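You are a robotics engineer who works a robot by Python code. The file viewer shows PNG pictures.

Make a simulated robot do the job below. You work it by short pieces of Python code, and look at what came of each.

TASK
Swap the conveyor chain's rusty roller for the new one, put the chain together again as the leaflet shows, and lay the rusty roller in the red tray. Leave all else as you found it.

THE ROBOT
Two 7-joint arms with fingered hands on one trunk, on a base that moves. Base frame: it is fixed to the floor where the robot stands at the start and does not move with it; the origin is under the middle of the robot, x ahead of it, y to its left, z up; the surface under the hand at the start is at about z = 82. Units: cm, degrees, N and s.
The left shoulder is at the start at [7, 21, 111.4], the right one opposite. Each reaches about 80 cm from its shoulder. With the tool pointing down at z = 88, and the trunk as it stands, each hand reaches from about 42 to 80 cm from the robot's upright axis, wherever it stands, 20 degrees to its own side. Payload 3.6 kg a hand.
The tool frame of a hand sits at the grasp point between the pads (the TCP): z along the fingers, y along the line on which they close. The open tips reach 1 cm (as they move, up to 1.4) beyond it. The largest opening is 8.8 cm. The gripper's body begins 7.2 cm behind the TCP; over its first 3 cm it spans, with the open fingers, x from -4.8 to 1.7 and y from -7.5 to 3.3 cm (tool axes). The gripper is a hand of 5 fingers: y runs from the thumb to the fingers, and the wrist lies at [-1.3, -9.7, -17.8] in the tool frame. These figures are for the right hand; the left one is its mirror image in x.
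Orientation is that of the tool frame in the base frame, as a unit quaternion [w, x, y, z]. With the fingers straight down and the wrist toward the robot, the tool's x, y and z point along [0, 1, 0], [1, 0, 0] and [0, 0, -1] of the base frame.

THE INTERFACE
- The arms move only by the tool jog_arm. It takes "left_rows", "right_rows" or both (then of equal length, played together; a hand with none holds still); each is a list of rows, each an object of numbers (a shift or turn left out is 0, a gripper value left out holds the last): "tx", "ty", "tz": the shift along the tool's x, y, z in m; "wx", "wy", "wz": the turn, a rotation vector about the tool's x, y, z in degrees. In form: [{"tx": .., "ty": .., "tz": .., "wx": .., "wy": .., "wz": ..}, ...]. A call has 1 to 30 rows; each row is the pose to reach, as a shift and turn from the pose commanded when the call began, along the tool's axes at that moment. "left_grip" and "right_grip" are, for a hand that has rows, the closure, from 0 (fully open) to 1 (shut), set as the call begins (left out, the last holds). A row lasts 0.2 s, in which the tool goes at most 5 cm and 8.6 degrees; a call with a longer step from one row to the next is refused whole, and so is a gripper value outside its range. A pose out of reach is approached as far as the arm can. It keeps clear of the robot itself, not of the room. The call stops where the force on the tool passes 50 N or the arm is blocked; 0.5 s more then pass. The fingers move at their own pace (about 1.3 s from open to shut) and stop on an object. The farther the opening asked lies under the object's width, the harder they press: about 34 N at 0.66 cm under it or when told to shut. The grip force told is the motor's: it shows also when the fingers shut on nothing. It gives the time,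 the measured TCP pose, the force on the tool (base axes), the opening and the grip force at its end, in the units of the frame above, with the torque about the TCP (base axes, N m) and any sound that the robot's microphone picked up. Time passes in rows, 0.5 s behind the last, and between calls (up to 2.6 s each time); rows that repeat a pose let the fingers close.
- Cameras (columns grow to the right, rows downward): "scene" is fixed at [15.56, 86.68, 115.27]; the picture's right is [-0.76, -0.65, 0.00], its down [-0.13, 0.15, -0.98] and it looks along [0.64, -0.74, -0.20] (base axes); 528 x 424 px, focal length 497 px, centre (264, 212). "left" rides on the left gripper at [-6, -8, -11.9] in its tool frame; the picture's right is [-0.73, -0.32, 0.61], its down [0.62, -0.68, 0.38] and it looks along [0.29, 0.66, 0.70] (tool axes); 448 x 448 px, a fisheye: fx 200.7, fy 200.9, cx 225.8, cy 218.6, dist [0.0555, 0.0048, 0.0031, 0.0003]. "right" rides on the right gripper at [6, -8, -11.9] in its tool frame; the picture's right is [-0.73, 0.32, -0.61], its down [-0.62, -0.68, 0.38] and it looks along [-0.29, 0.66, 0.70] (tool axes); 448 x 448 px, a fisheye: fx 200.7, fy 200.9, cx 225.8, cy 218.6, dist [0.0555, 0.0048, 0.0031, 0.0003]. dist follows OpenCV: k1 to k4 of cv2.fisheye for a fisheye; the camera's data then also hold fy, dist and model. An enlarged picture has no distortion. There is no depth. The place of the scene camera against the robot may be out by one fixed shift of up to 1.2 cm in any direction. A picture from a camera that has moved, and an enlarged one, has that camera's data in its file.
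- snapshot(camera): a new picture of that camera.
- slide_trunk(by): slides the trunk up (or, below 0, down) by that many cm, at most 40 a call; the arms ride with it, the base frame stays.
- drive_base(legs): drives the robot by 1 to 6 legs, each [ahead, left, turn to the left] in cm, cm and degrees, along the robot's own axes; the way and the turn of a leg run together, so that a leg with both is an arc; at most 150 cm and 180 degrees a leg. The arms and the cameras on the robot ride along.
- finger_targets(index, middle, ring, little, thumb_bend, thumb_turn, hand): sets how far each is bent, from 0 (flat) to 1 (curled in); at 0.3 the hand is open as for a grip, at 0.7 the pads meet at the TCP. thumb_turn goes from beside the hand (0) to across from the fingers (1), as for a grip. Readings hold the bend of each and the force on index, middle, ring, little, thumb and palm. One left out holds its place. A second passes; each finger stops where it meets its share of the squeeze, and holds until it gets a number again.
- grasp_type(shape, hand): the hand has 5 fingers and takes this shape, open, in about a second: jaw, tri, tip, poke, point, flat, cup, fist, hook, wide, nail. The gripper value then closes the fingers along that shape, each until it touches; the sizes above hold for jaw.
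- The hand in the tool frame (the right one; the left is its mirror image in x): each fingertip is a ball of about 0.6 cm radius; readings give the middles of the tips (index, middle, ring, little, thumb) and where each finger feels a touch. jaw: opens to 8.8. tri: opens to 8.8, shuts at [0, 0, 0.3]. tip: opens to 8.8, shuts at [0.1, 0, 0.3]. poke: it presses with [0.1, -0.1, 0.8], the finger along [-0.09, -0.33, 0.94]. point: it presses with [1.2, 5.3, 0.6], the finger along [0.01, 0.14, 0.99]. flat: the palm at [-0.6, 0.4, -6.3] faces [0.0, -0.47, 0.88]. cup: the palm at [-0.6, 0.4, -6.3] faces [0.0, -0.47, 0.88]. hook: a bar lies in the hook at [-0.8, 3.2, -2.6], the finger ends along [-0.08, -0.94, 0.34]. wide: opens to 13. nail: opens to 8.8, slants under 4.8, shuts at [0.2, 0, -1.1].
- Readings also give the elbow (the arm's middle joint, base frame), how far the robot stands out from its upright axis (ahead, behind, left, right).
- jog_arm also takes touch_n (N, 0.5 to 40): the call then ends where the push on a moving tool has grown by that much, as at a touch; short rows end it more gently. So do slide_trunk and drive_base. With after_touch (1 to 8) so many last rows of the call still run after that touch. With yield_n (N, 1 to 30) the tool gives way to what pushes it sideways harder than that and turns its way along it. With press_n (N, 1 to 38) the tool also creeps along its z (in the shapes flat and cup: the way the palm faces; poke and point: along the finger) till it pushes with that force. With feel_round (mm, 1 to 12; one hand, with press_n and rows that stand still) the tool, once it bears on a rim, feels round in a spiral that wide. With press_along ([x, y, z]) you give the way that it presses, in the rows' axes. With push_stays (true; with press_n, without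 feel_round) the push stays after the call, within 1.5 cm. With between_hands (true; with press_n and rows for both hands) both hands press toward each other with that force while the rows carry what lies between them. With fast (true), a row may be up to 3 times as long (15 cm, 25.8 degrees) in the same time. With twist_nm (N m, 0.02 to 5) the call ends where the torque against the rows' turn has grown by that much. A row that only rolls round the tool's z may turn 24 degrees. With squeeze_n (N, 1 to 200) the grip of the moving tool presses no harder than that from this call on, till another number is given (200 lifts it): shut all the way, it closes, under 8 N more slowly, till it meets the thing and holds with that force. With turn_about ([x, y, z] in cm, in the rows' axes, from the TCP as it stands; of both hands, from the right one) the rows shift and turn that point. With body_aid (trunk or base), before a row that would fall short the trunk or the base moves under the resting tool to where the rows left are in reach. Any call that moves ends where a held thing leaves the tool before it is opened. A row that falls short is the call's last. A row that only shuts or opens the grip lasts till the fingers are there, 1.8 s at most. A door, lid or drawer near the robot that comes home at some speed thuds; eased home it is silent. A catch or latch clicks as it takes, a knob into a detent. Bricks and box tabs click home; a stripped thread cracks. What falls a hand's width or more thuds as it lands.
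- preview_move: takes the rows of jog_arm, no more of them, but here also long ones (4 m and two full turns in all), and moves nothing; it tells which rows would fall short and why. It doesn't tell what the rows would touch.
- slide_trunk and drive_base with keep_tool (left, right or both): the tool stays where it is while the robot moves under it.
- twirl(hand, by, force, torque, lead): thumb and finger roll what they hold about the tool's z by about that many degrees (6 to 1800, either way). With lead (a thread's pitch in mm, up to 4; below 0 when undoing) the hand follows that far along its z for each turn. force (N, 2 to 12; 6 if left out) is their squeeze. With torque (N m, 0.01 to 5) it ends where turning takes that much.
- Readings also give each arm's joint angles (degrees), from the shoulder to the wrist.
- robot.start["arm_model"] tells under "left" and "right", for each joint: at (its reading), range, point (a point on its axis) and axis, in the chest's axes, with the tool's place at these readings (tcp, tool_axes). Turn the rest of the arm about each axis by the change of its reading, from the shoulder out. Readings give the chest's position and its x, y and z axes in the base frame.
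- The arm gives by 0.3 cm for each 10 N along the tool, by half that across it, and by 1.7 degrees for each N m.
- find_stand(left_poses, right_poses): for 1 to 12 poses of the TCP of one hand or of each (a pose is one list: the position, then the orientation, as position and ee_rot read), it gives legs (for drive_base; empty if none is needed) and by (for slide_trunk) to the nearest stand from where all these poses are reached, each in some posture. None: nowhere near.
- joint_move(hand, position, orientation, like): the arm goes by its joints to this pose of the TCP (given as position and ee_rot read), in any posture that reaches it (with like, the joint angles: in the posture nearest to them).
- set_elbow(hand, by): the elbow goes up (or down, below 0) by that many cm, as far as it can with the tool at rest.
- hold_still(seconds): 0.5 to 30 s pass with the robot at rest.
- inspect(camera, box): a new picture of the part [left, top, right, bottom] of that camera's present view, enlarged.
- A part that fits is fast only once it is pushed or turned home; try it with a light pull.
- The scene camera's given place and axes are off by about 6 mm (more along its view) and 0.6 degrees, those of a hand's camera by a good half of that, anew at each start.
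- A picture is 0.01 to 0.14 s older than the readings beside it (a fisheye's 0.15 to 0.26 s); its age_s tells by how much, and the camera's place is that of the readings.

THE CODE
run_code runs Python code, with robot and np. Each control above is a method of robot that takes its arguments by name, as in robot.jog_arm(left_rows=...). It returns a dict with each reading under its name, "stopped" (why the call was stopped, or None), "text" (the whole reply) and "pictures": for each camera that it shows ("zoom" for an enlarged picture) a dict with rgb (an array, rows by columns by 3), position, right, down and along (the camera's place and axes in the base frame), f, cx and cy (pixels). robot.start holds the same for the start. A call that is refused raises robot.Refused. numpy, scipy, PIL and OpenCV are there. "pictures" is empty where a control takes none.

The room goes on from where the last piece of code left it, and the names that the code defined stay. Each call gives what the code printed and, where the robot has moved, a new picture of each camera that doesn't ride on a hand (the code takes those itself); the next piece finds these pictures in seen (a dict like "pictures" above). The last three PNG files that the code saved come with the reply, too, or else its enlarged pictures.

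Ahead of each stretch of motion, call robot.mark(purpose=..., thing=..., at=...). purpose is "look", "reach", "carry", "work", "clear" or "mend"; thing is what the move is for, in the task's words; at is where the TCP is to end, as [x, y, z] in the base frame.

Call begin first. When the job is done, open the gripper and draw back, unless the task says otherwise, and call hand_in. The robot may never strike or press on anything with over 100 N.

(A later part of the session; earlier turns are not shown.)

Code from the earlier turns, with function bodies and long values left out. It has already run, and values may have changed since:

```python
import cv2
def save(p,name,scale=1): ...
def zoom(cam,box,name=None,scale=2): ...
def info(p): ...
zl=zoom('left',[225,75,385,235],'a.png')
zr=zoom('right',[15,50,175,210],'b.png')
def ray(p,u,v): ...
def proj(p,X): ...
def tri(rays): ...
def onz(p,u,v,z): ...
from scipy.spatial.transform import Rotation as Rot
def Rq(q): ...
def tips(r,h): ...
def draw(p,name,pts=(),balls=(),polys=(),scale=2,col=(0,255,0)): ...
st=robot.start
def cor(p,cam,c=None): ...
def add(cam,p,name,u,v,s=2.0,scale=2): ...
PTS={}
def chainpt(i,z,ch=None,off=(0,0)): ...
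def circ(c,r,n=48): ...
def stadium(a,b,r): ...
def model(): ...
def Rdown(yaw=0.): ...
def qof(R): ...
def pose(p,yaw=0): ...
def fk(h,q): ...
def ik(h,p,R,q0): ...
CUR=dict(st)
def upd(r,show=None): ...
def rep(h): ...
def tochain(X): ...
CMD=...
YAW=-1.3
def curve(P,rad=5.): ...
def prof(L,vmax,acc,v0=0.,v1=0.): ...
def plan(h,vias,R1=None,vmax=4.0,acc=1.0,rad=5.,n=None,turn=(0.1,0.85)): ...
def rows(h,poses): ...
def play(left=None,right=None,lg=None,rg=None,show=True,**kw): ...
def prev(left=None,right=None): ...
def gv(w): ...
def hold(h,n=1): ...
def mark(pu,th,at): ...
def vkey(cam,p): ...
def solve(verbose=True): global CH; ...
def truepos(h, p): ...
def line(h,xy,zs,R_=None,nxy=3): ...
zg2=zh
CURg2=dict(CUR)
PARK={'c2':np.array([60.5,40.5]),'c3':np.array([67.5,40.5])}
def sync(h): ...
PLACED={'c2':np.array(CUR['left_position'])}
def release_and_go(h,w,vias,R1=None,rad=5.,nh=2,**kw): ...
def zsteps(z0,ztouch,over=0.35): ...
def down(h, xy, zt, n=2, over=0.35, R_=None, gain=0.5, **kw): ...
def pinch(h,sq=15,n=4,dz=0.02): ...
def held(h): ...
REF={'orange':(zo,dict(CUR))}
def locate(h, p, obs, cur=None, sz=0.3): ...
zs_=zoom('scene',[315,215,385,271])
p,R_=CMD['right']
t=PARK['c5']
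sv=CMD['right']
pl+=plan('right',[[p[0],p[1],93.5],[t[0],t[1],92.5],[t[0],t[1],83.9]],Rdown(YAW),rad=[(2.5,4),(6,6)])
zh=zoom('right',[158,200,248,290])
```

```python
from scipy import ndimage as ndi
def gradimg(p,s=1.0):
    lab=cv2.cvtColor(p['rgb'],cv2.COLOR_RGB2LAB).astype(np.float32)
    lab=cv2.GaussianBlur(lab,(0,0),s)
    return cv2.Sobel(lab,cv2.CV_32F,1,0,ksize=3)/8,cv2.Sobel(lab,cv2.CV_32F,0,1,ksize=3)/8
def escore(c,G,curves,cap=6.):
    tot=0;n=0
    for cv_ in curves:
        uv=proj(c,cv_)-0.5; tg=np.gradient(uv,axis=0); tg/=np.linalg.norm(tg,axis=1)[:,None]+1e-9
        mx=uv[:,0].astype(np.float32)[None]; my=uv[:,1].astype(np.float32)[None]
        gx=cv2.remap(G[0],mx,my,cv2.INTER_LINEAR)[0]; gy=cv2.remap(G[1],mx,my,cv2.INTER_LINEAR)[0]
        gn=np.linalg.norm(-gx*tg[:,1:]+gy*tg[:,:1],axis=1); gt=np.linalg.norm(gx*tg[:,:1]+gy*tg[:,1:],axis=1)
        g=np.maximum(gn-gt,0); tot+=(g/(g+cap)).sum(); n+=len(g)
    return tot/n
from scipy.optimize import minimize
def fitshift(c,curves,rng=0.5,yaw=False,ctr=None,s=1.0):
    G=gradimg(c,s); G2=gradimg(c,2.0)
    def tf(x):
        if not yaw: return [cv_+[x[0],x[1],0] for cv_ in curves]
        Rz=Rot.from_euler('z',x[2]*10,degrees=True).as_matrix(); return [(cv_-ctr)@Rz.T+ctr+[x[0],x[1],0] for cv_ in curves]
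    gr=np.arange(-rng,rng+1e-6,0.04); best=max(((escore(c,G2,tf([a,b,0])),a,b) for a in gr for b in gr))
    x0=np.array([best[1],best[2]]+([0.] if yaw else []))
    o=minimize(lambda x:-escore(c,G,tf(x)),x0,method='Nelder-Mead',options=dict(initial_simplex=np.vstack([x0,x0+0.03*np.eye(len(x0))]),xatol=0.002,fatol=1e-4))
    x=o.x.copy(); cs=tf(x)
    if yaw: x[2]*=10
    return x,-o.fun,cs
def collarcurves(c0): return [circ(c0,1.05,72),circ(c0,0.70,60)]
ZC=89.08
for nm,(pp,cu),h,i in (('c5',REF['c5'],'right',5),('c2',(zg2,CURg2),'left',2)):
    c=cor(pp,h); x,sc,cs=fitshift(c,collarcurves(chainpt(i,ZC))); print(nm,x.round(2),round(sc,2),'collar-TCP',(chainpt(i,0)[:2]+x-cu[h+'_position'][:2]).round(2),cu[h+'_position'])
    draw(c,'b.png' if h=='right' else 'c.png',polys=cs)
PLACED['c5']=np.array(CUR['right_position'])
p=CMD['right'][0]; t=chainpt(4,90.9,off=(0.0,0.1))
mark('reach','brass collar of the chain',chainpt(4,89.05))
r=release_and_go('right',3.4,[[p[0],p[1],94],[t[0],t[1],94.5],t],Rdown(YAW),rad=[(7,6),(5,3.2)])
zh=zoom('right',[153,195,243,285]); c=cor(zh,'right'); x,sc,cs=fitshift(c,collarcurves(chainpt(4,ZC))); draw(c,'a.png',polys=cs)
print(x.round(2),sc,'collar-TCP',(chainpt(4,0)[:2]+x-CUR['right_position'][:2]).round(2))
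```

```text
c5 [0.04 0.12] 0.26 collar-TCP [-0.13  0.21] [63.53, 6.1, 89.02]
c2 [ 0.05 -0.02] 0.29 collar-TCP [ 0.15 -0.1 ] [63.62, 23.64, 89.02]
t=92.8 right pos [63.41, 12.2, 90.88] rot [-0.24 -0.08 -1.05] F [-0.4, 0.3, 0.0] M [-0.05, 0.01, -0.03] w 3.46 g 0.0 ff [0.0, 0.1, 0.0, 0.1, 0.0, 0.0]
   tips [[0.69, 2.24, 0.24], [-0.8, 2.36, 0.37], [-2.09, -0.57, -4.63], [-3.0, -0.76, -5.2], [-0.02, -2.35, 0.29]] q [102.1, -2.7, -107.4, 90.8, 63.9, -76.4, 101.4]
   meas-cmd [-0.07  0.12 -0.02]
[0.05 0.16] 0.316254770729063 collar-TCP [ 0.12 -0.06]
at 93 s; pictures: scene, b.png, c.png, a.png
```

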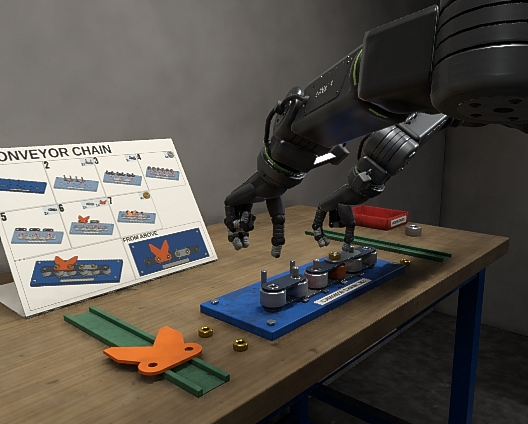

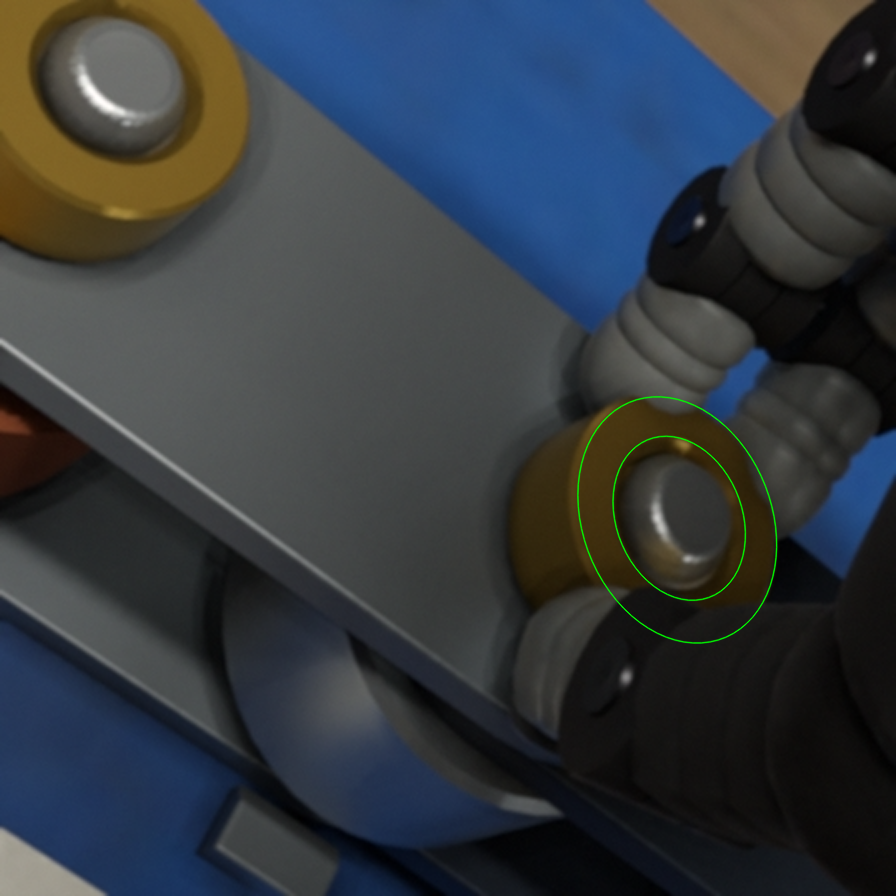

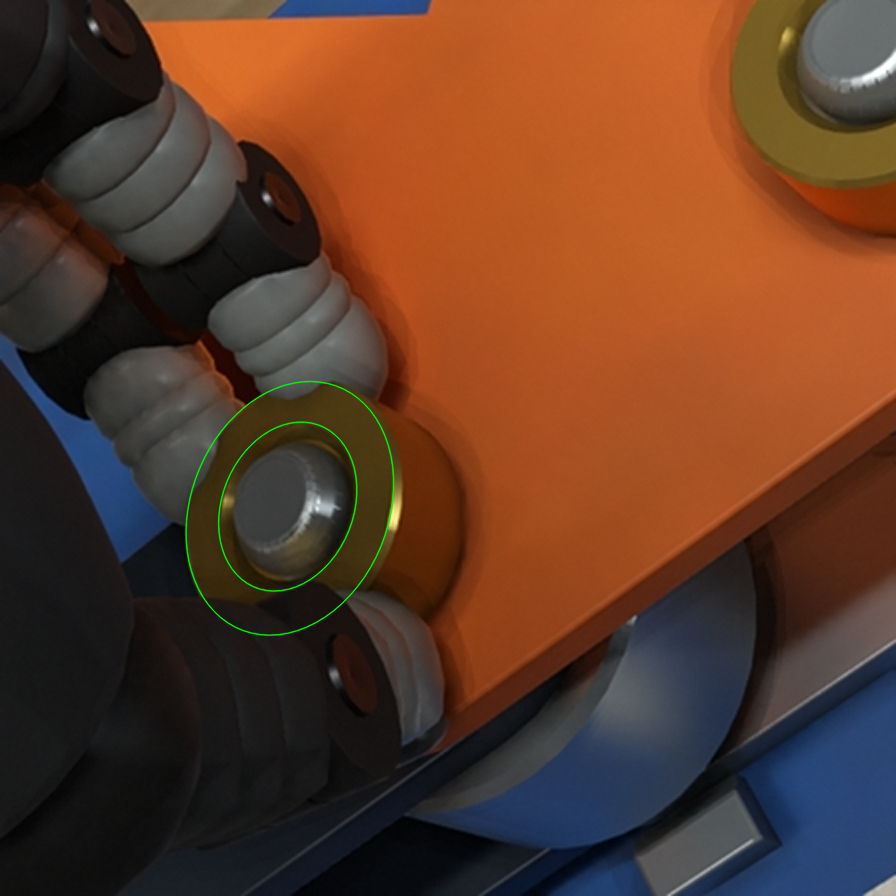

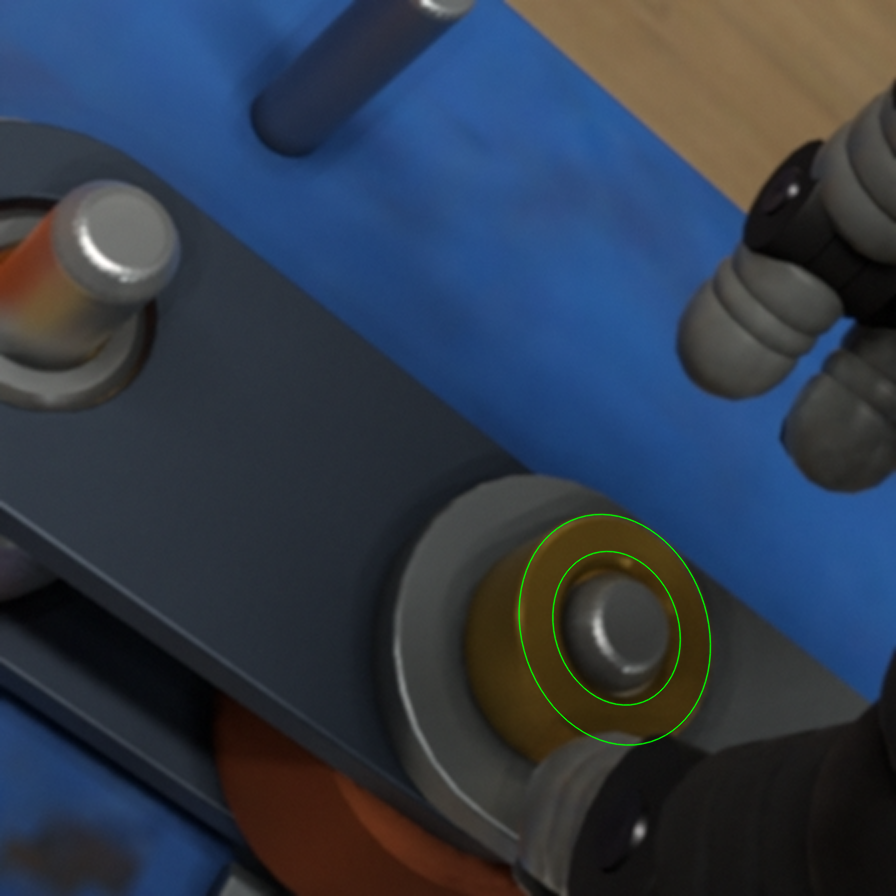

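```python
def Mof(p):
    M=np.stack([p['right'],p['down'],p['along']],1).astype(float); U,_,Vt=np.linalg.svd(M); return U@Vt
MOUNT={}
for h,lst in (('left',[(zl,st),(zg2,CURg2),REF['orange']]),('right',[(zr,st),REF['c5'],(zh,CUR)])):
    MOUNT[h]=Rot.from_matrix([Rq(cu[h+'_ee_rot']).T@Mof(p_) for p_,cu in lst]).mean().as_matrix()
    print(MOUNT[h].T.round(3))
MP={'left':np.array([-6,-8,-11.9]),'right':np.array([6,-8,-11.9])}
def tcp_of(p,h):
    R_=Mof(p)@MOUNT[h].T; return np.array(p['position'])-R_@MP[h],R_
for nm,(pp,cu),h,i in (('c5',REF['c5'],'right',5),('c2',(zg2,CURg2),'left',2),('now',(zh,CUR),'right',4)):
    c=cor(pp,h); x,sc,cs=fitshift(c,collarcurves(chainpt(i,ZC))); T_=tcp_of(pp,h)[0]
    print(nm,'tcp',T_.round(2),cu[h+'_position'],'collar-TCP',(chainpt(i,0)[:2]+x-T_[:2]).round(2))
print(CMD['right'][0])
```

```text
[[-0.726 -0.322  0.608]
 [ 0.624 -0.681  0.384]
 [ 0.29   0.658  0.695]]
[[-0.726  0.323 -0.607]
 [-0.624 -0.681  0.384]
 [-0.289  0.658  0.695]]
c5 tcp [63.37  6.25 89.09] [63.53, 6.1, 89.02] collar-TCP [0.03 0.06]
c2 tcp [63.69 23.71 89.04] [63.62, 23.64, 89.02] collar-TCP [ 0.08 -0.17]
now tcp [63.53 12.2  90.9 ] [63.41, 12.2, 90.88] collar-TCP [ 0.   -0.06]
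[63.48449629 12.08188437 90.9       ]
at 93 s; pictures: none, as the robot has not moved
```

```python
p,R_=CMD['right']
r=play(right=line('right',p[:2]+[-0.03,-0.06],[90.5,90.0,89.6,89.3,89.13,89.04]),touch_n=2)
zh=zoom('right',[153,195,243,285]); c=cor(zh,'right'); x,sc,cs=fitshift(c,collarcurves(chainpt(4,ZC))); draw(c,'a.png',polys=cs)
T_=tcp_of(zh,'right')[0]; print(T_.round(2),'collar-TCP',(chainpt(4,0)[:2]+x-T_[:2]).round(2))
zs_=zoom('scene',[300,222,370,278]); Rr=Rq(CUR['right_ee_rot']); tt=np.array([*(chainpt(4,0)[:2]+[0.04,0.03]),89.02])+np.array(CUR['right_fingertips'])@Rr.T
draw(cor(zs_,'scene'),'b.png',balls=[(t_,0.6) for t_ in tt[[0,1,4]]])
```

```text
t=94.3 right pos [63.48, 12.07, 88.82] rot [-0.16 -0.16 -1.05] F [0.2, 0.9, 0.0] M [-0.03, 0.02, 0.01] w 3.46 g 0.1 ff [0.0, 0.1, 0.0, 0.0, 0.0, 0.0]
   tips [[0.69, 2.24, 0.24], [-0.8, 2.36, 0.37], [-2.09, -0.57, -4.63], [-3.0, -0.76, -5.2], [-0.02, -2.35, 0.29]] q [95.7, -1.6, -104.9, 90.6, 57.6, -79.1, 100.6]
   meas-cmd [ 0.03  0.05 -0.22]
[63.54 12.06 89.  ] collar-TCP [0.02 0.07]
at 94 s; pictures: scene, a.png, b.png
```

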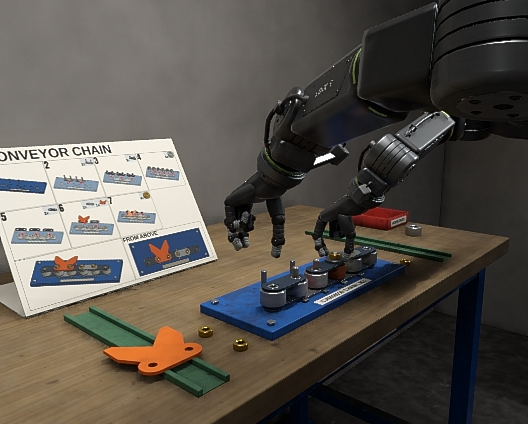

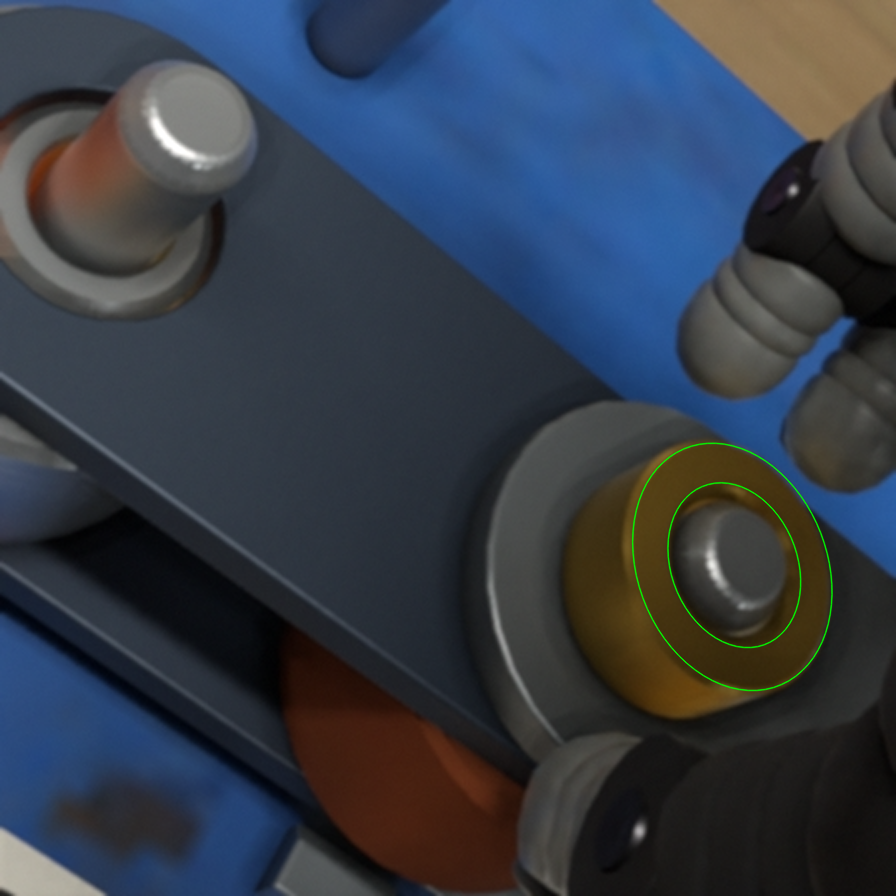

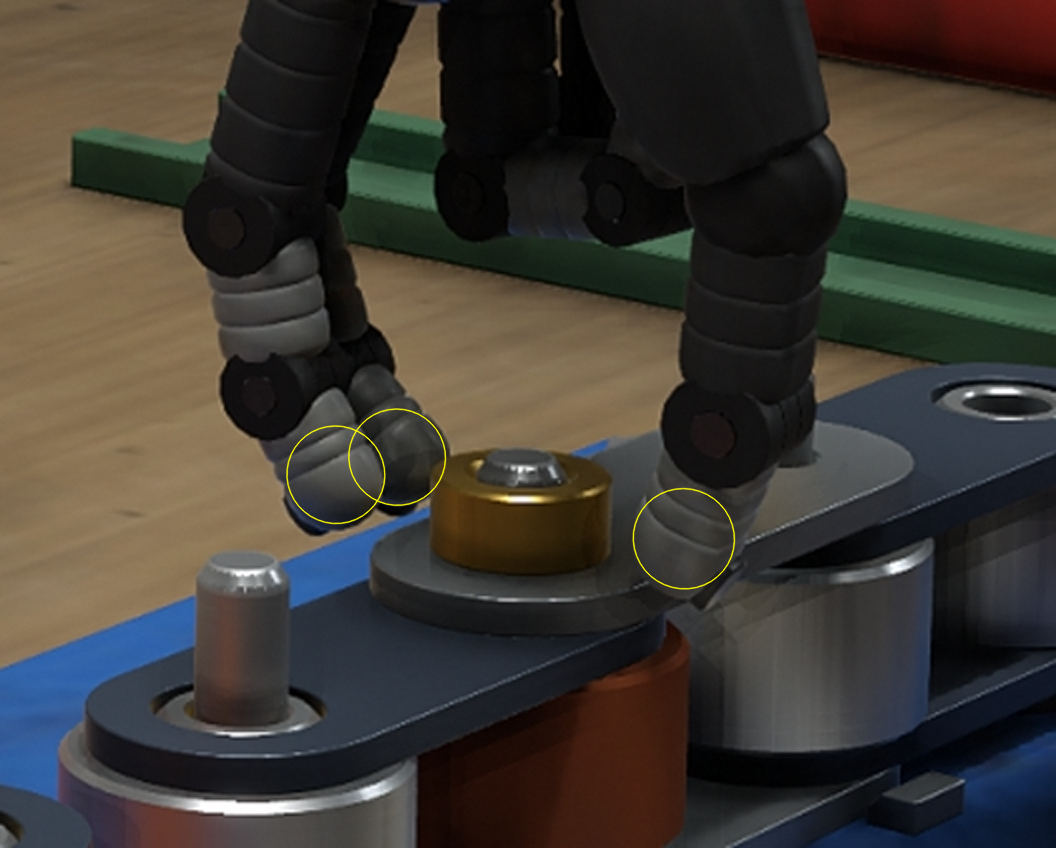

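```python
r=pinch('right',18,n=4,dz=0.07)
zh=zoom('right',[153,195,243,285]); save(zh,'a.png',2); REF['c4']=(zh,dict(CUR))
ft=np.array(CUR['right_fingertips'])
if held('right') and max(ft[0,1],ft[1,1])<1.45 and abs(ft[0,1]-ft[1,1])<0.35:
    mark('work','brass collar of the chain',chainpt(4,89.9))
    p,R_=CMD['right']
    r=play(right=[(p+[0,0,d],R_) for d in (0.08,0.16,0.24,0.32,0.4,0.48,0.58,0.7,0.85)],touch_n=16)
zs_=zoom('scene',[300,222,370,278]); save(zs_,'b.png',2)
```

```text
t=96.5 right pos [63.48, 12.06, 89.08] rot [-0.24 -0.24 -1.05] F [1.7, 0.4, -0.1] M [-0.03, -0.01, 0.01] w 1.34 g 14.2 ff [6.3, 6.3, 0.1, 0.0, 11.5, 0.1]
   tips [[0.65, 1.13, 0.34], [-0.77, 1.15, 0.33], [-2.06, -0.64, -5.14], [-2.99, -0.64, -5.56], [0.1, -1.56, 0.12]] q [95.8, -1.6, -104.8, 90.7, 57.6, -79.2, 100.6]
   meas-cmd [ 0.03  0.04 -0.03]
t=98.9 right pos [63.4, 12.17, 89.8] rot [-0.16 -0.16 -1.05] F [1.1, 1.6, -0.3] M [0.02, 0.0, 0.01] w 1.25 g 18.1 ff [7.9, 12.4, 0.0, 0.0, 16.8, 0.0]
   tips [[0.71, 0.99, 0.33], [-0.63, 1.19, 0.27], [-2.1, -0.32, -5.52], [-3.03, -0.49, -5.88], [-0.19, -1.46, 0.19]] q [98.4, -1.5, -105.2, 91.1, 60.2, -78.6, 100.7]
   meas-cmd [-0.05  0.15 -0.16]
at 99 s; pictures: scene, a.png, b.png
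```

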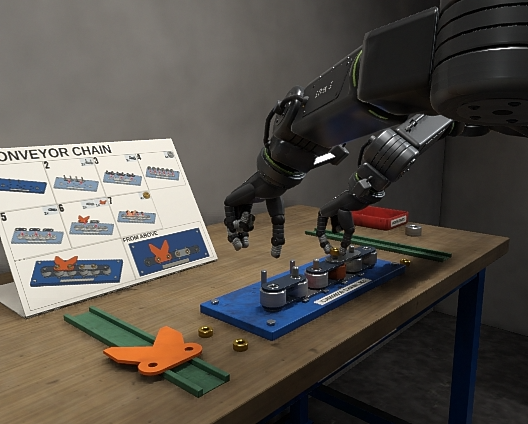

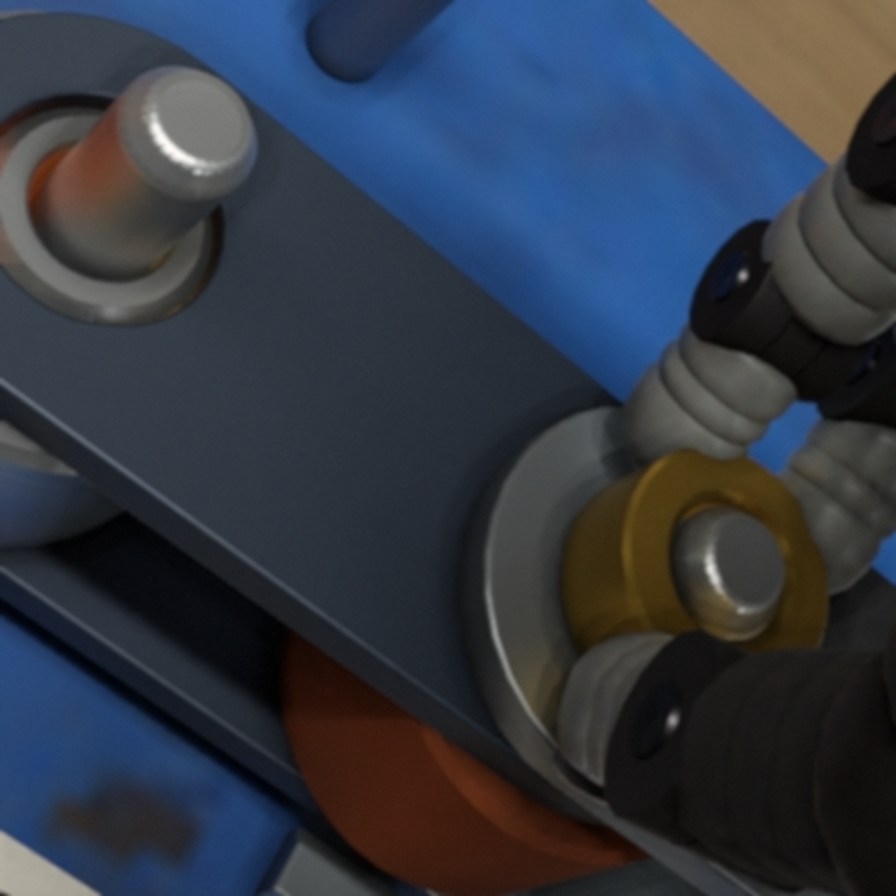

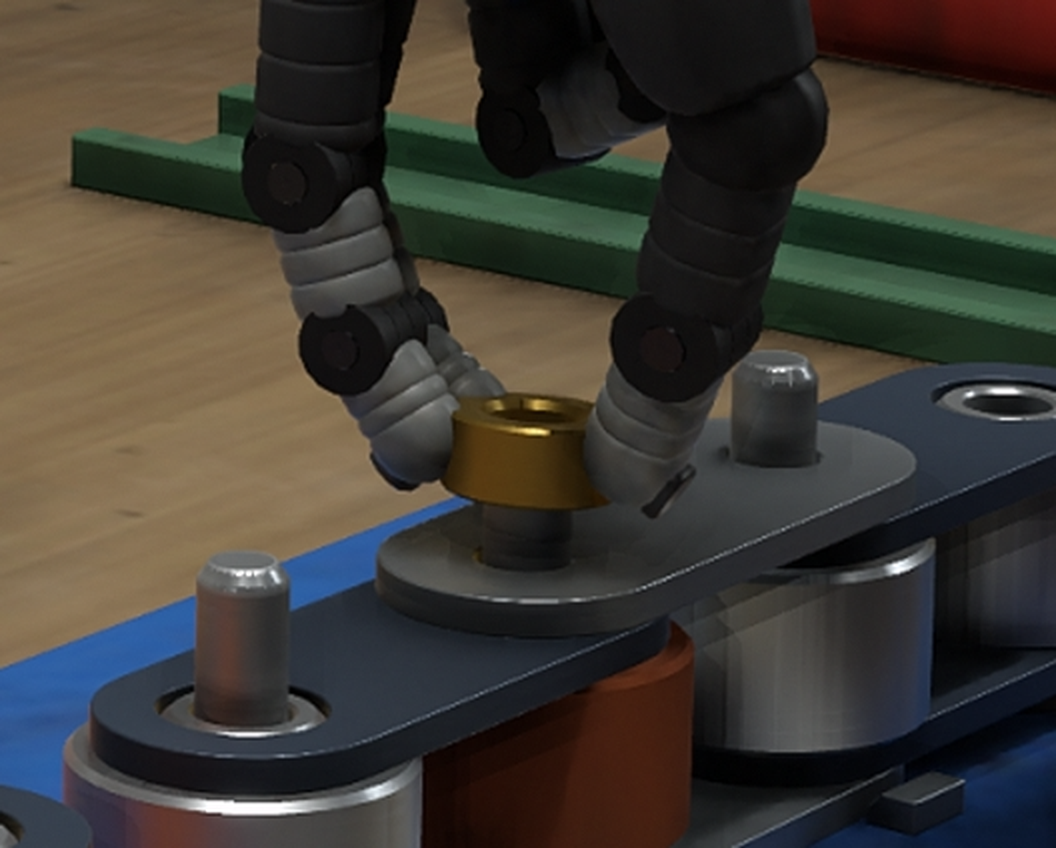

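```python
def lift_and_go(h,pre,vias,R1=None,rad=5.,play_kw={},**kw):
    p,R_=CMD[h]; pl=[(p+[0,0,d],R_) for d in pre]
    sv=CMD[h]; CMD[h]=[pl[-1][0],R_]; pl+=plan(h,vias,R1,rad=rad,**kw); CMD[h]=sv
    return play(**{h:pl},**play_kw)
p,R_=CMD['right']; t=PARK['c4']
mark('carry','brass collar of the chain',[*t,83.0])
r=lift_and_go('right',(0.3,0.8),[[p[0],p[1],94],[t[0],t[1],93],[t[0],t[1],83.9]],Rdown(YAW),rad=[(3,4),(6,6)],play_kw=dict(squeeze_n=11))
if held('right'):
    r=down('right',t,83.0,gain=0)
    zh=zoom('right',[158,200,248,290]); save(zh,'b.png',2)
    if r['stopped'] and CUR['right_position'][2]<83.4:
        PLACED['c4']=np.array(CUR['right_position'])
        p=CMD['right'][0]; t=chainpt(4.5,90.6,off=(0.0,0.08))
        mark('reach','grey outer plate',chainpt(4.5,88.1))
        r=release_and_go('right',5.2,[[p[0],p[1],94],[t[0],t[1],94.5],t],Rdown(YAW),rad=[(7,6),(5,3.2)])
        zh=zoom('right',[120,160,270,310]); c=cor(zh,'right')
        def platecurves(i,z,hole=None,r=1.78):
            s=stadium(chainpt(i,z),chainpt(i+1,z),r); a,b=s[:24],s[24:]
            cs=[a,b,np.linspace(a[-1],b[0],30),np.linspace(b[-1],a[0],30)]
            if hole: cs+=[circ(chainpt(i,z),hole,36),circ(chainpt(i+1,z),hole,36)]
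            return cs
        x,sc,cs=fitshift(c,platecurves(4,88.07),yaw=True,ctr=chainpt(4.5,88.07)); draw(c,'a.png',polys=cs)
        T_=tcp_of(zh,'right')[0]; print(x.round(2),sc,T_.round(2),'plate-TCP',(chainpt(4.5,0)[:2]+x[:2]-T_[:2]).round(2))
```

```text
t=102.5 right pos [66.97, -10.83, 83.67] rot [-0.16  0.16 -0.97] F [-0.6, -0.2, -0.4] M [-0.01, -0.03, 0.02] w 1.27 g 11.0 ff [3.5, 7.8, 0.0, 0.0, 10.1, 0.1]
   tips [[0.69, 1.13, 0.48], [-0.68, 1.07, 0.34], [-2.1, -0.32, -5.52], [-3.03, -0.49, -5.88], [0.19, -1.5, 0.26]] q [102.0, 33.3, -123.3, 110.2, 47.9, -59.0, 96.8]
   meas-cmd [-0.03  0.17 -0.23]
STOPPED: stopped in row 6 (right hand): the force on the tool changed by as much as was asked; the commanded pose now lies on the row's line, as far along as the tool got
  resync right wanted [ 67.   -11.    82.55]
t=104.2 right pos [67.07, -10.99, 83.0] rot [-0.16  0.16 -0.97] F [-0.9, 0.4, -0.5] M [0.03, 0.01, 0.0] w 1.27 g 11.1 ff [3.6, 7.8, 0.1, 0.1, 10.1, 0.1]
   tips [[0.69, 1.13, 0.48], [-0.68, 1.07, 0.34], [-2.1, -0.32, -5.52], [-3.03, -0.49, -5.88], [0.19, -1.5, 0.26]] q [101.0, 33.2, -123.3, 109.6, 46.9, -58.7, 97.0]
   meas-cmd [0.07 0.01 0.  ]
t=109.0 right pos [63.33, 9.26, 90.71] rot [-0.16  0.16 -0.97] F [0.0, 0.2, -0.5] M [0.01, 0.01, 0.03] w 5.24 g 0.1 ff [0.1, 0.1, 0.0, 0.1, 0.0, 0.0]
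   tips [[0.62, 3.2, 0.31], [-0.68, 3.11, 0.33], [-2.12, -0.58, -4.69], [-2.91, -0.66, -5.18], [-0.05, -3.26, 0.31]] q [109.2, 0.4, -114.6, 96.9, 68.0, -69.6, 105.3]
   meas-cmd [-0.09  0.09  0.11]
[-0.1   0.08  0.51] 0.4115760527518913 [63.35  9.22 90.78] plate-TCP [-0.02 -0.06]
at 109 s; pictures: scene, b.png, a.png
```

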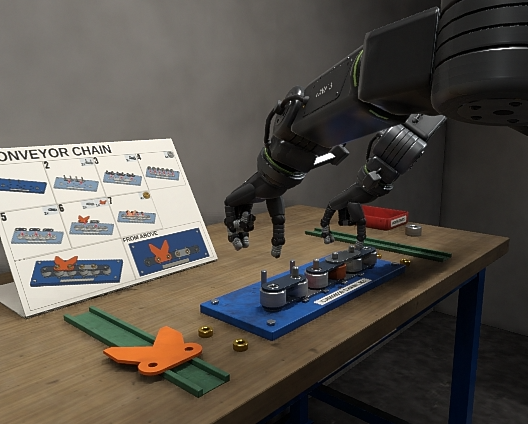

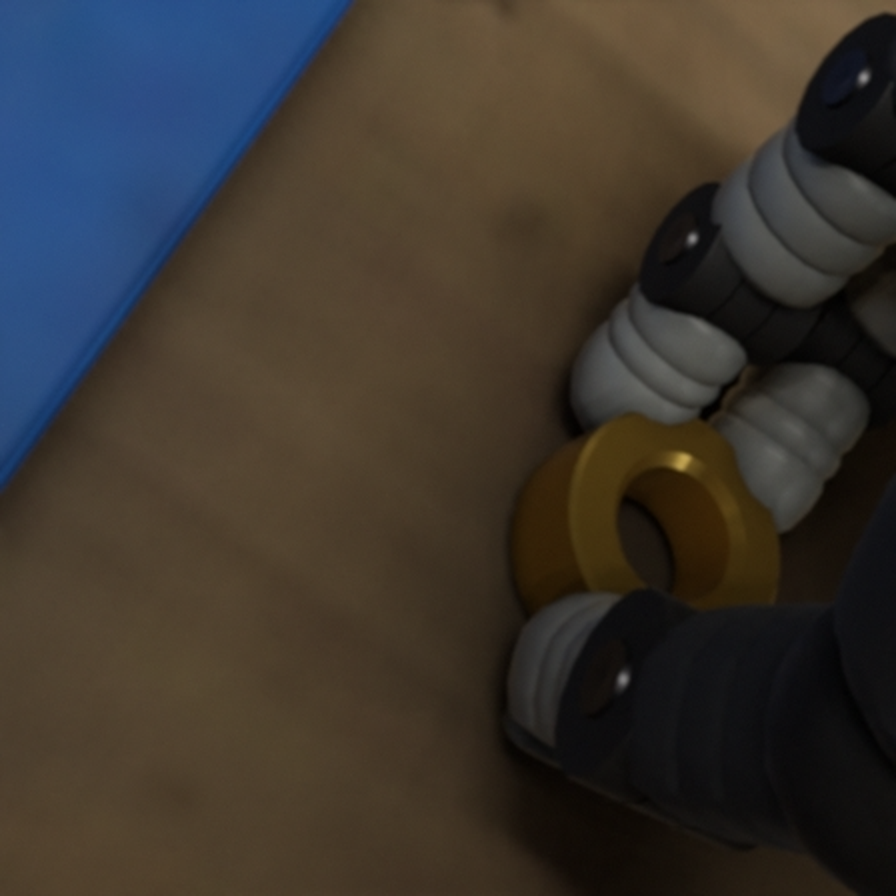

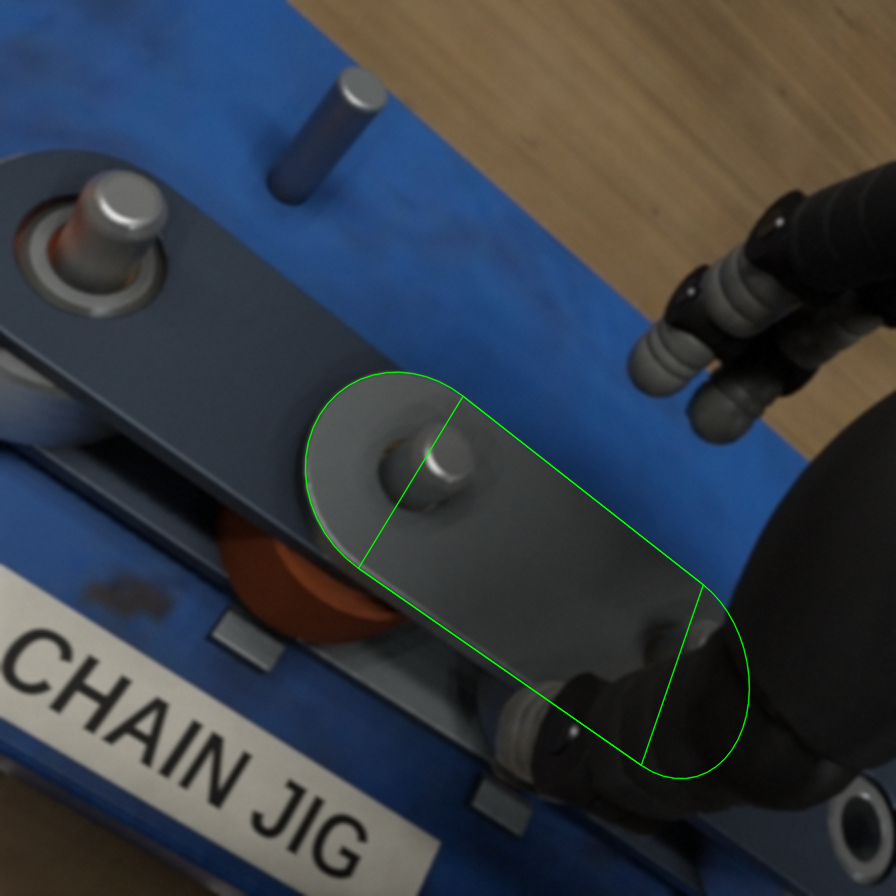

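```python
p,R_=CMD['right']
r=play(right=line('right',p[:2]+[0,-0.05],[90.1,89.6,89.1,88.65,88.3,88.1,88.0]),touch_n=3)
if not r['stopped']:
    r=pinch('right',14,dz=0)
    zh=zoom('right',[120,160,270,310]); save(zh,'a.png',2); REF['grey']=(zh,dict(CUR))
    zs_=zoom('scene',[305,222,385,286]); draw(cor(zs_,'scene'),'b.png',balls=[(t_,0.6) for t_ in tips(CUR,'right')[[0,1,4]]])
    if held('right') and abs(CUR['right_position'][2]-88.08)<0.22:
        mark('carry','grey outer plate',[64,-20.2,83.55])
        p,R_=CMD['right']
        r=play(right=[(p+[0,0,d],R_) for d in (0.15,0.4,0.75,1.15,1.6,2.1,2.6)],touch_n=10)
        zs_=zoom('scene',[305,215,385,279]); save(zs_,'c.png',2)
```

```text
t=110.8 right pos [63.32, 9.2, 88.11] rot [-0.16  0.16 -0.97] F [0.2, -1.2, -0.6] M [-0.01, -0.02, 0.03] w 5.24 g 0.1 ff [0.0, 0.0, 0.0, 0.0, 0.1, 0.0]
   tips [[0.62, 3.2, 0.31], [-0.68, 3.11, 0.33], [-2.12, -0.58, -4.69], [-2.91, -0.66, -5.18], [-0.05, -3.26, 0.31]] q [106.2, -0.3, -116.4, 96.2, 64.7, -68.8, 107.2]
   meas-cmd [-0.1   0.08  0.11]
t=112.9 right pos [63.34, 9.23, 88.1] rot [-0.16  0.   -1.13] F [-0.9, 0.2, -0.7] M [0.0, 0.01, 0.03] w 2.95 g 14.3 ff [7.0, 6.9, 0.0, 0.0, 13.6, 0.0]
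   tips [[0.73, 2.1, 0.28], [-0.76, 2.13, 0.33], [-1.96, -0.75, -5.19], [-3.04, -0.69, -5.68], [0.02, -2.23, 0.24]] q [106.2, -0.4, -116.4, 96.1, 64.7, -68.8, 107.2]
   meas-cmd [-0.08  0.11  0.1 ]
t=114.8 right pos [63.4, 9.09, 90.64] rot [-0.16  0.   -1.05] F [0.2, 0.0, -1.2] M [-0.02, -0.02, -0.04] w 2.91 g 14.0 ff [7.0, 6.6, 0.1, 0.1, 13.6, 0.0]
   tips [[0.73, 2.1, 0.28], [-0.76, 2.13, 0.33], [-2.08, -0.49, -5.51], [-3.06, -0.51, -5.9], [0.02, -2.23, 0.24]] q [109.6, 0.5, -114.9, 96.9, 68.2, -69.3, 105.3]
   meas-cmd [-0.02 -0.03  0.04]
at 115 s; pictures: scene, a.png, b.png, c.png
```

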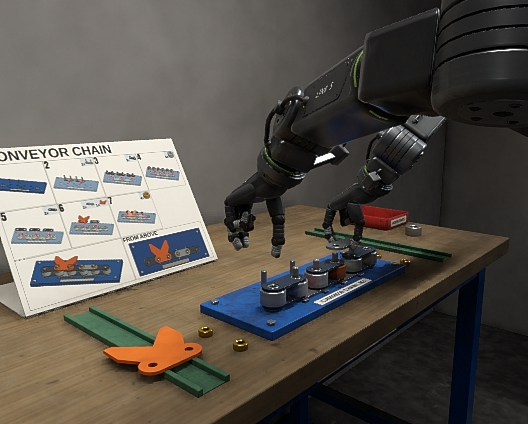

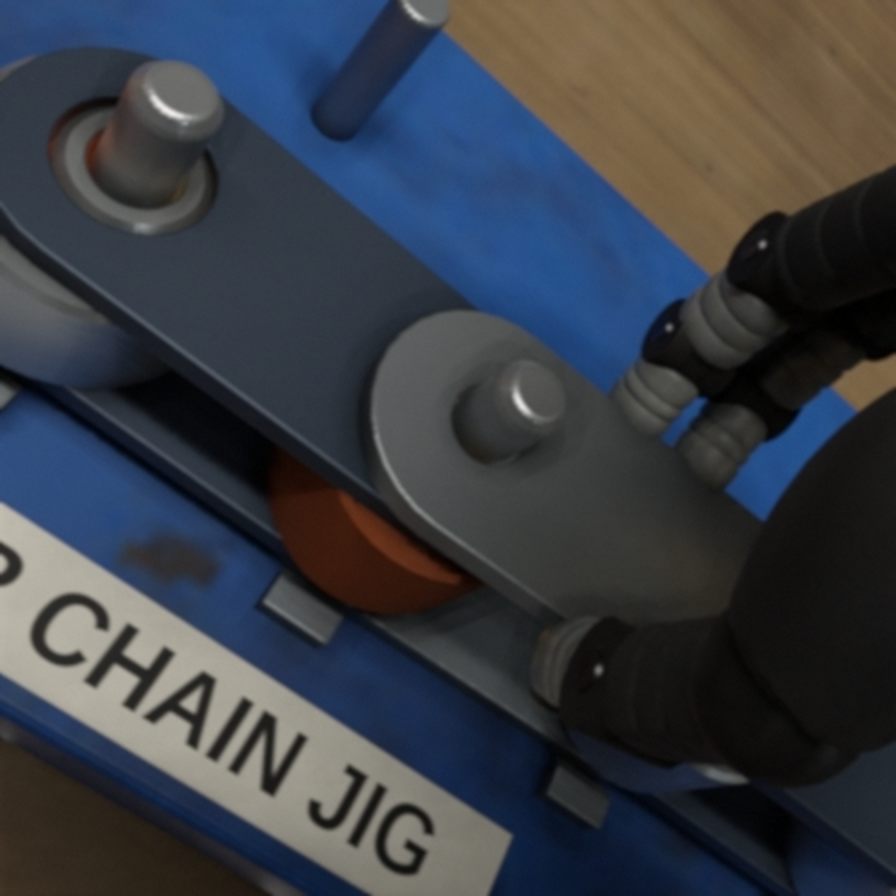

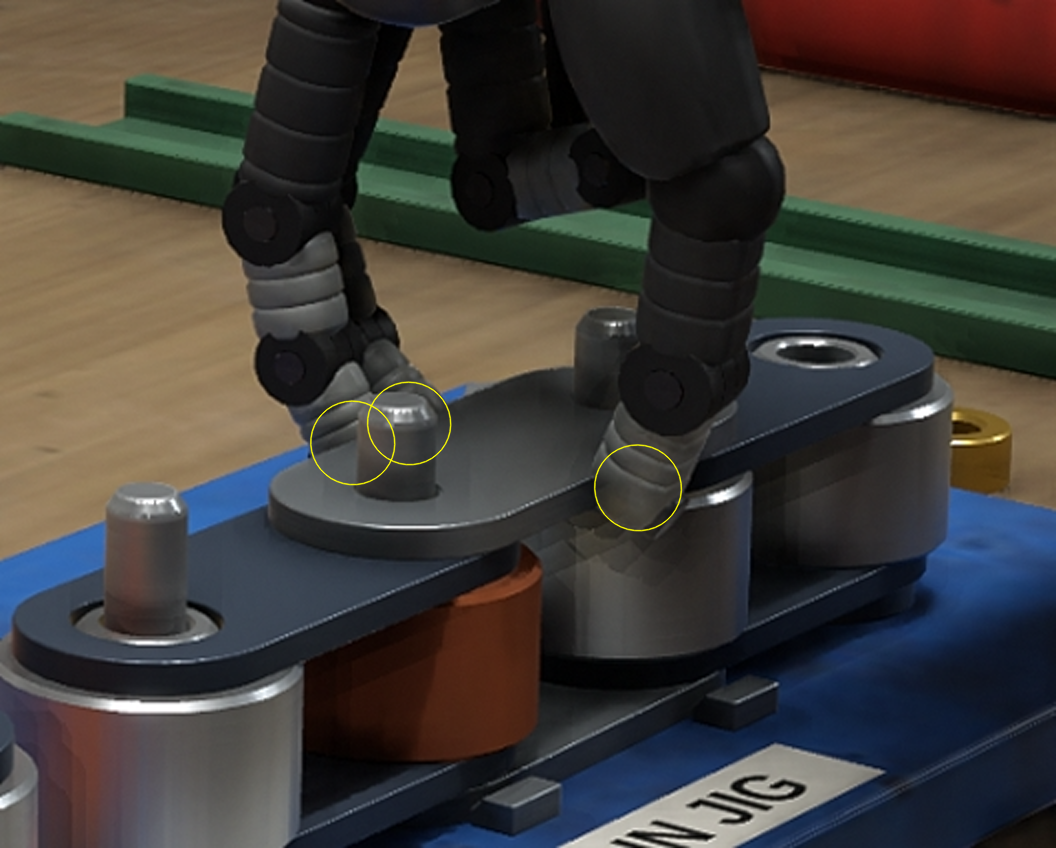

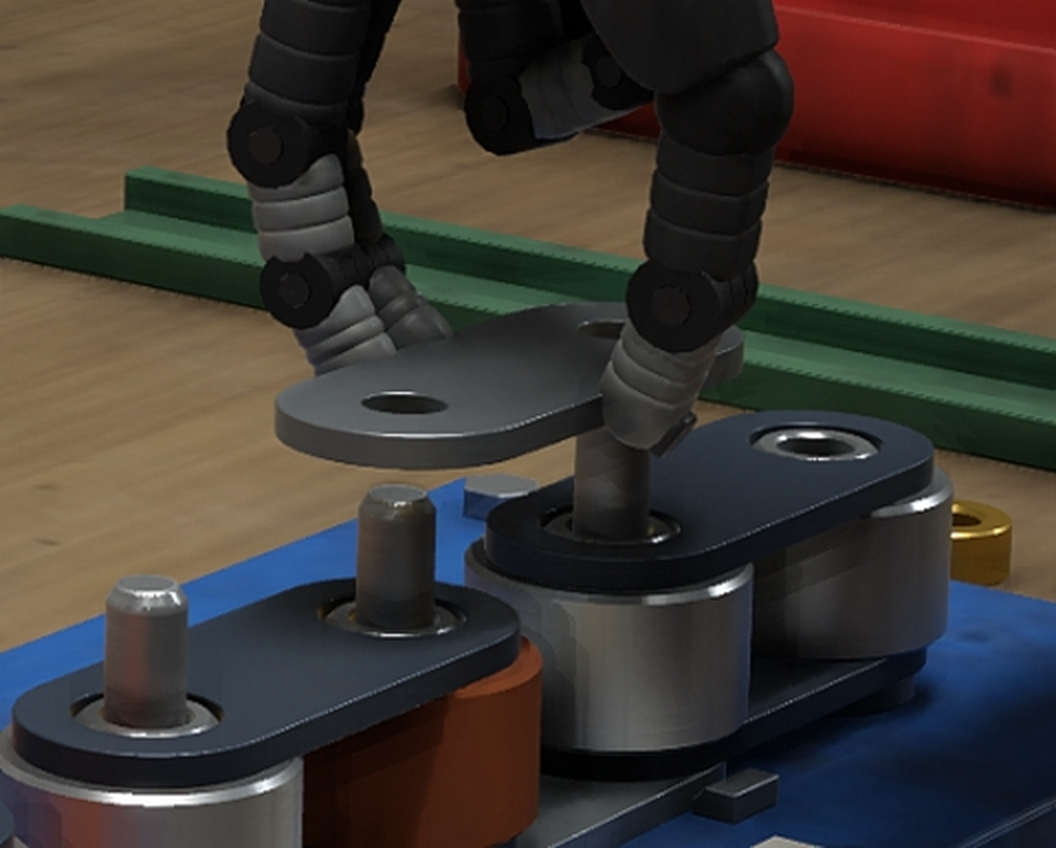

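```python
print([ (n,PTS[n].round(2)) for n in PTS if n.startswith('rr') or n.startswith('new') or n.startswith('tray')])
t=np.array([64.0,-20.05]); PARK['grey']=t
p=CMD['right'][0]
pr=plan('right',[[p[0],p[1],93.5],[t[0],t[1],92],[t[0],t[1],84.8]],rad=[(2.8,4),(7,5)],vmax=3.8,acc=0.9)
ti=chainpt(3.5,90.6)
pl=plan('left',[[ti[0],ti[1],95],ti,[ti[0],ti[1],87.5]],Rdown(YAW),rad=[(6,3),(0.1,0.1)])
prev(left=pl); prev(right=pr)
r=play(right=pr)
zo=zoom('right',[90,160,290,360]); 
rail=[np.array([[54.6,-19.85+o,82.97],[80,-19.85+o-25.4*0.022,82.97]]) for o in (-2.5,-1.7,1.7,2.5)]
draw(cor(zo,'right'),'a.png',polys=rail)
```

```text
[('rrFL', array([ 92.35, -18.22,  82.89])), ('rrFR', array([ 91.88, -23.01,  83.05])), ('newtop', array([ 69.59, -35.9 ,  84.62])), ('rrNLbot', array([ 54.47, -17.36,  82.28])), ('rrNRtop', array([ 54.41, -22.55,  82.82])), ('trayNRtop', array([ 76.84, -47.73,  85.61]))]
12 left hand would fall short: row 7, 8, 9, 10, 11, 12 (row 7: the arm would meet the other arm; short by 1.7 cm and 0.0 degrees; the last pose is in reach with the trunk moved by 10.0 cm; with body_aid the robot looks for a place from which the rows are in reach)
left fingertips at the last pose, as now bent (base frame): [[66.7, 14.2, 87.1], [66.8, 15.6, 87.1], [63.0, 17.1, 92.0], [62.9, 18.0, 92.6], [60.3, 15.1, 87.2]]
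15 every row is in reach
right fingertips at the last pose, as now bent (base frame): [[66.1, -19.2, 84.6], [66.1, -20.7, 84.6], [63.5, -22.1, 90.4], [63.5, -23.1, 90.8], [61.8, -19.9, 84.7]]
t=118.1 right pos [64.03, -20.03, 84.94] rot [-0.08  0.08 -1.05] F [-0.4, 0.0, -1.6] M [-0.03, -0.01, -0.01] w 2.86 g 13.4 ff [6.7, 6.2, 0.0, 0.1, 13.0, 0.0]
   tips [[0.75, 2.05, 0.22], [-0.79, 2.02, 0.27], [-2.08, -0.24, -5.45], [-3.1, -0.36, -6.01], [0.08, -2.34, 0.31]] q [105.2, 52.8, -125.0, 120.3, 45.1, -57.0, 87.0]
   meas-cmd [0.03 0.02 0.14]
at 118 s; pictures: scene, a.png
```

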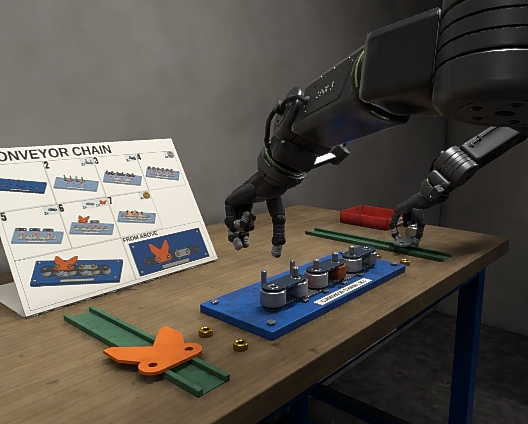

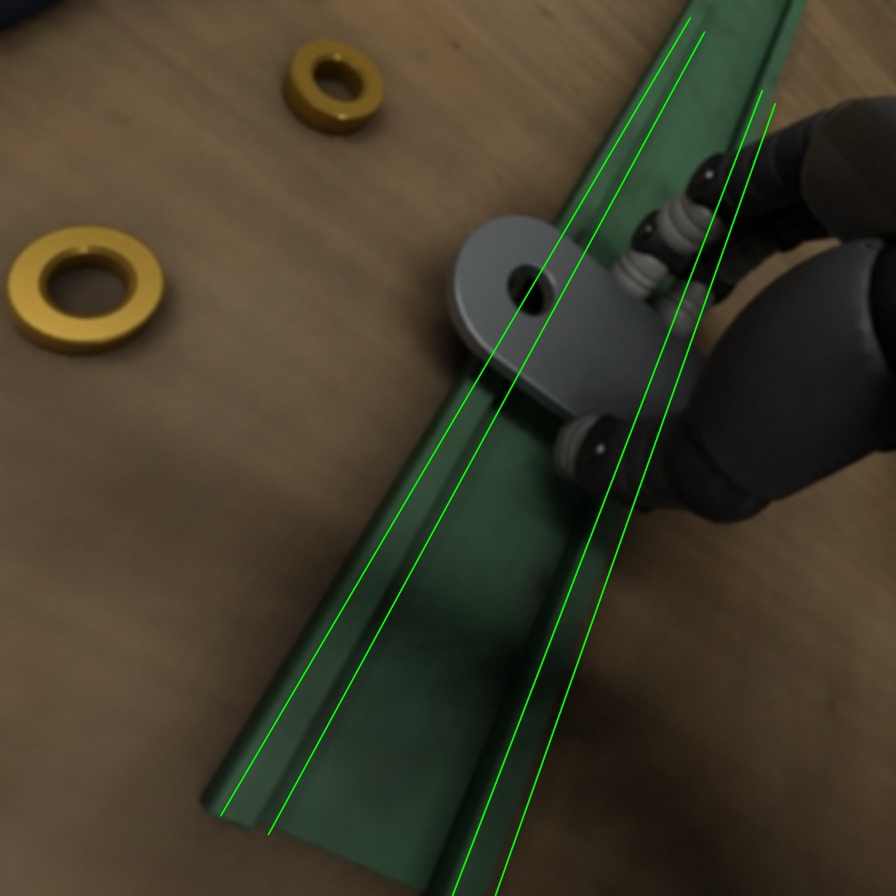

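```python
r=down('right',PARK['grey']+[0,0.1],83.4,n=2.5,over=0.5,gain=0)
zh=zoom('right',[120,160,270,310]); save(zh,'b.png',2)
if r['stopped'] and CUR['right_position'][2]<83.85:
    PLACED['grey']=np.array(CUR['right_position'])
    p,R_=CMD['right']
    mark('clear','grey outer plate',[p[0],p[1],87])
    r=play(right=[(p,R_)]*2+[(p+[0,0,d],R_) for d in (0.6,1.8,3.2)],rg=gv(5.8),show=False)
    ti=chainpt(3.5,90.8)
    pl=plan('left',[[ti[0],ti[1],95.5],ti],Rdown(YAW),rad=[(7,4)])
    prev(left=pl+line('left',ti,[89.5,88.5,87.5],nxy=1))
    pr=plan('right',[[p[0],p[1]+1,94],[62,-12,96]],Rdown(5),rad=[(5,5)],n=len(pl))
    prev(left=pl,right=pr)
```

```text
STOPPED: stopped in row 8 (right hand): the force on the tool changed by as much as was asked; the commanded pose now lies on the row's line, as far along as the tool got
  resync right wanted [ 64.   -19.95  82.85]
t=120.2 right pos [64.15, -19.95, 83.69] rot [-0.08  0.08 -1.05] F [-1.2, -0.2, -0.2] M [0.0, 0.02, 0.02] w 2.78 g 13.7 ff [7.4, 6.5, 0.1, 0.0, 13.7, 0.0]
   tips [[0.64, 1.98, 0.36], [-0.79, 2.02, 0.27], [-2.08, -0.24, -5.45], [-3.1, -0.36, -6.01], [0.0, -2.34, 0.37]] q [102.8, 52.2, -124.9, 119.5, 42.7, -56.6, 88.4]
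   meas-cmd [0.15 0.   0.  ]
14 every row is in reach
left fingertips at the last pose, as now bent (base frame): [[66.7, 14.2, 87.1], [66.8, 15.6, 87.1], [63.0, 17.1, 92.0], [62.9, 18.0, 92.6], [60.3, 15.1, 87.2]]
11 every row is in reach
left fingertips at the last pose, as now bent (base frame): [[66.7, 14.2, 90.4], [66.8, 15.6, 90.4], [63.0, 17.1, 95.3], [62.9, 18.0, 95.9], [60.3, 15.1, 90.5]]
right fingertips at the last pose, as now bent (base frame): [[65.4, -10.9, 95.4], [65.6, -12.4, 95.5], [61.6, -14.1, 100.4], [61.6, -15.1, 101.0], [58.3, -12.3, 95.5]]
at 123 s; pictures: scene, b.png
```

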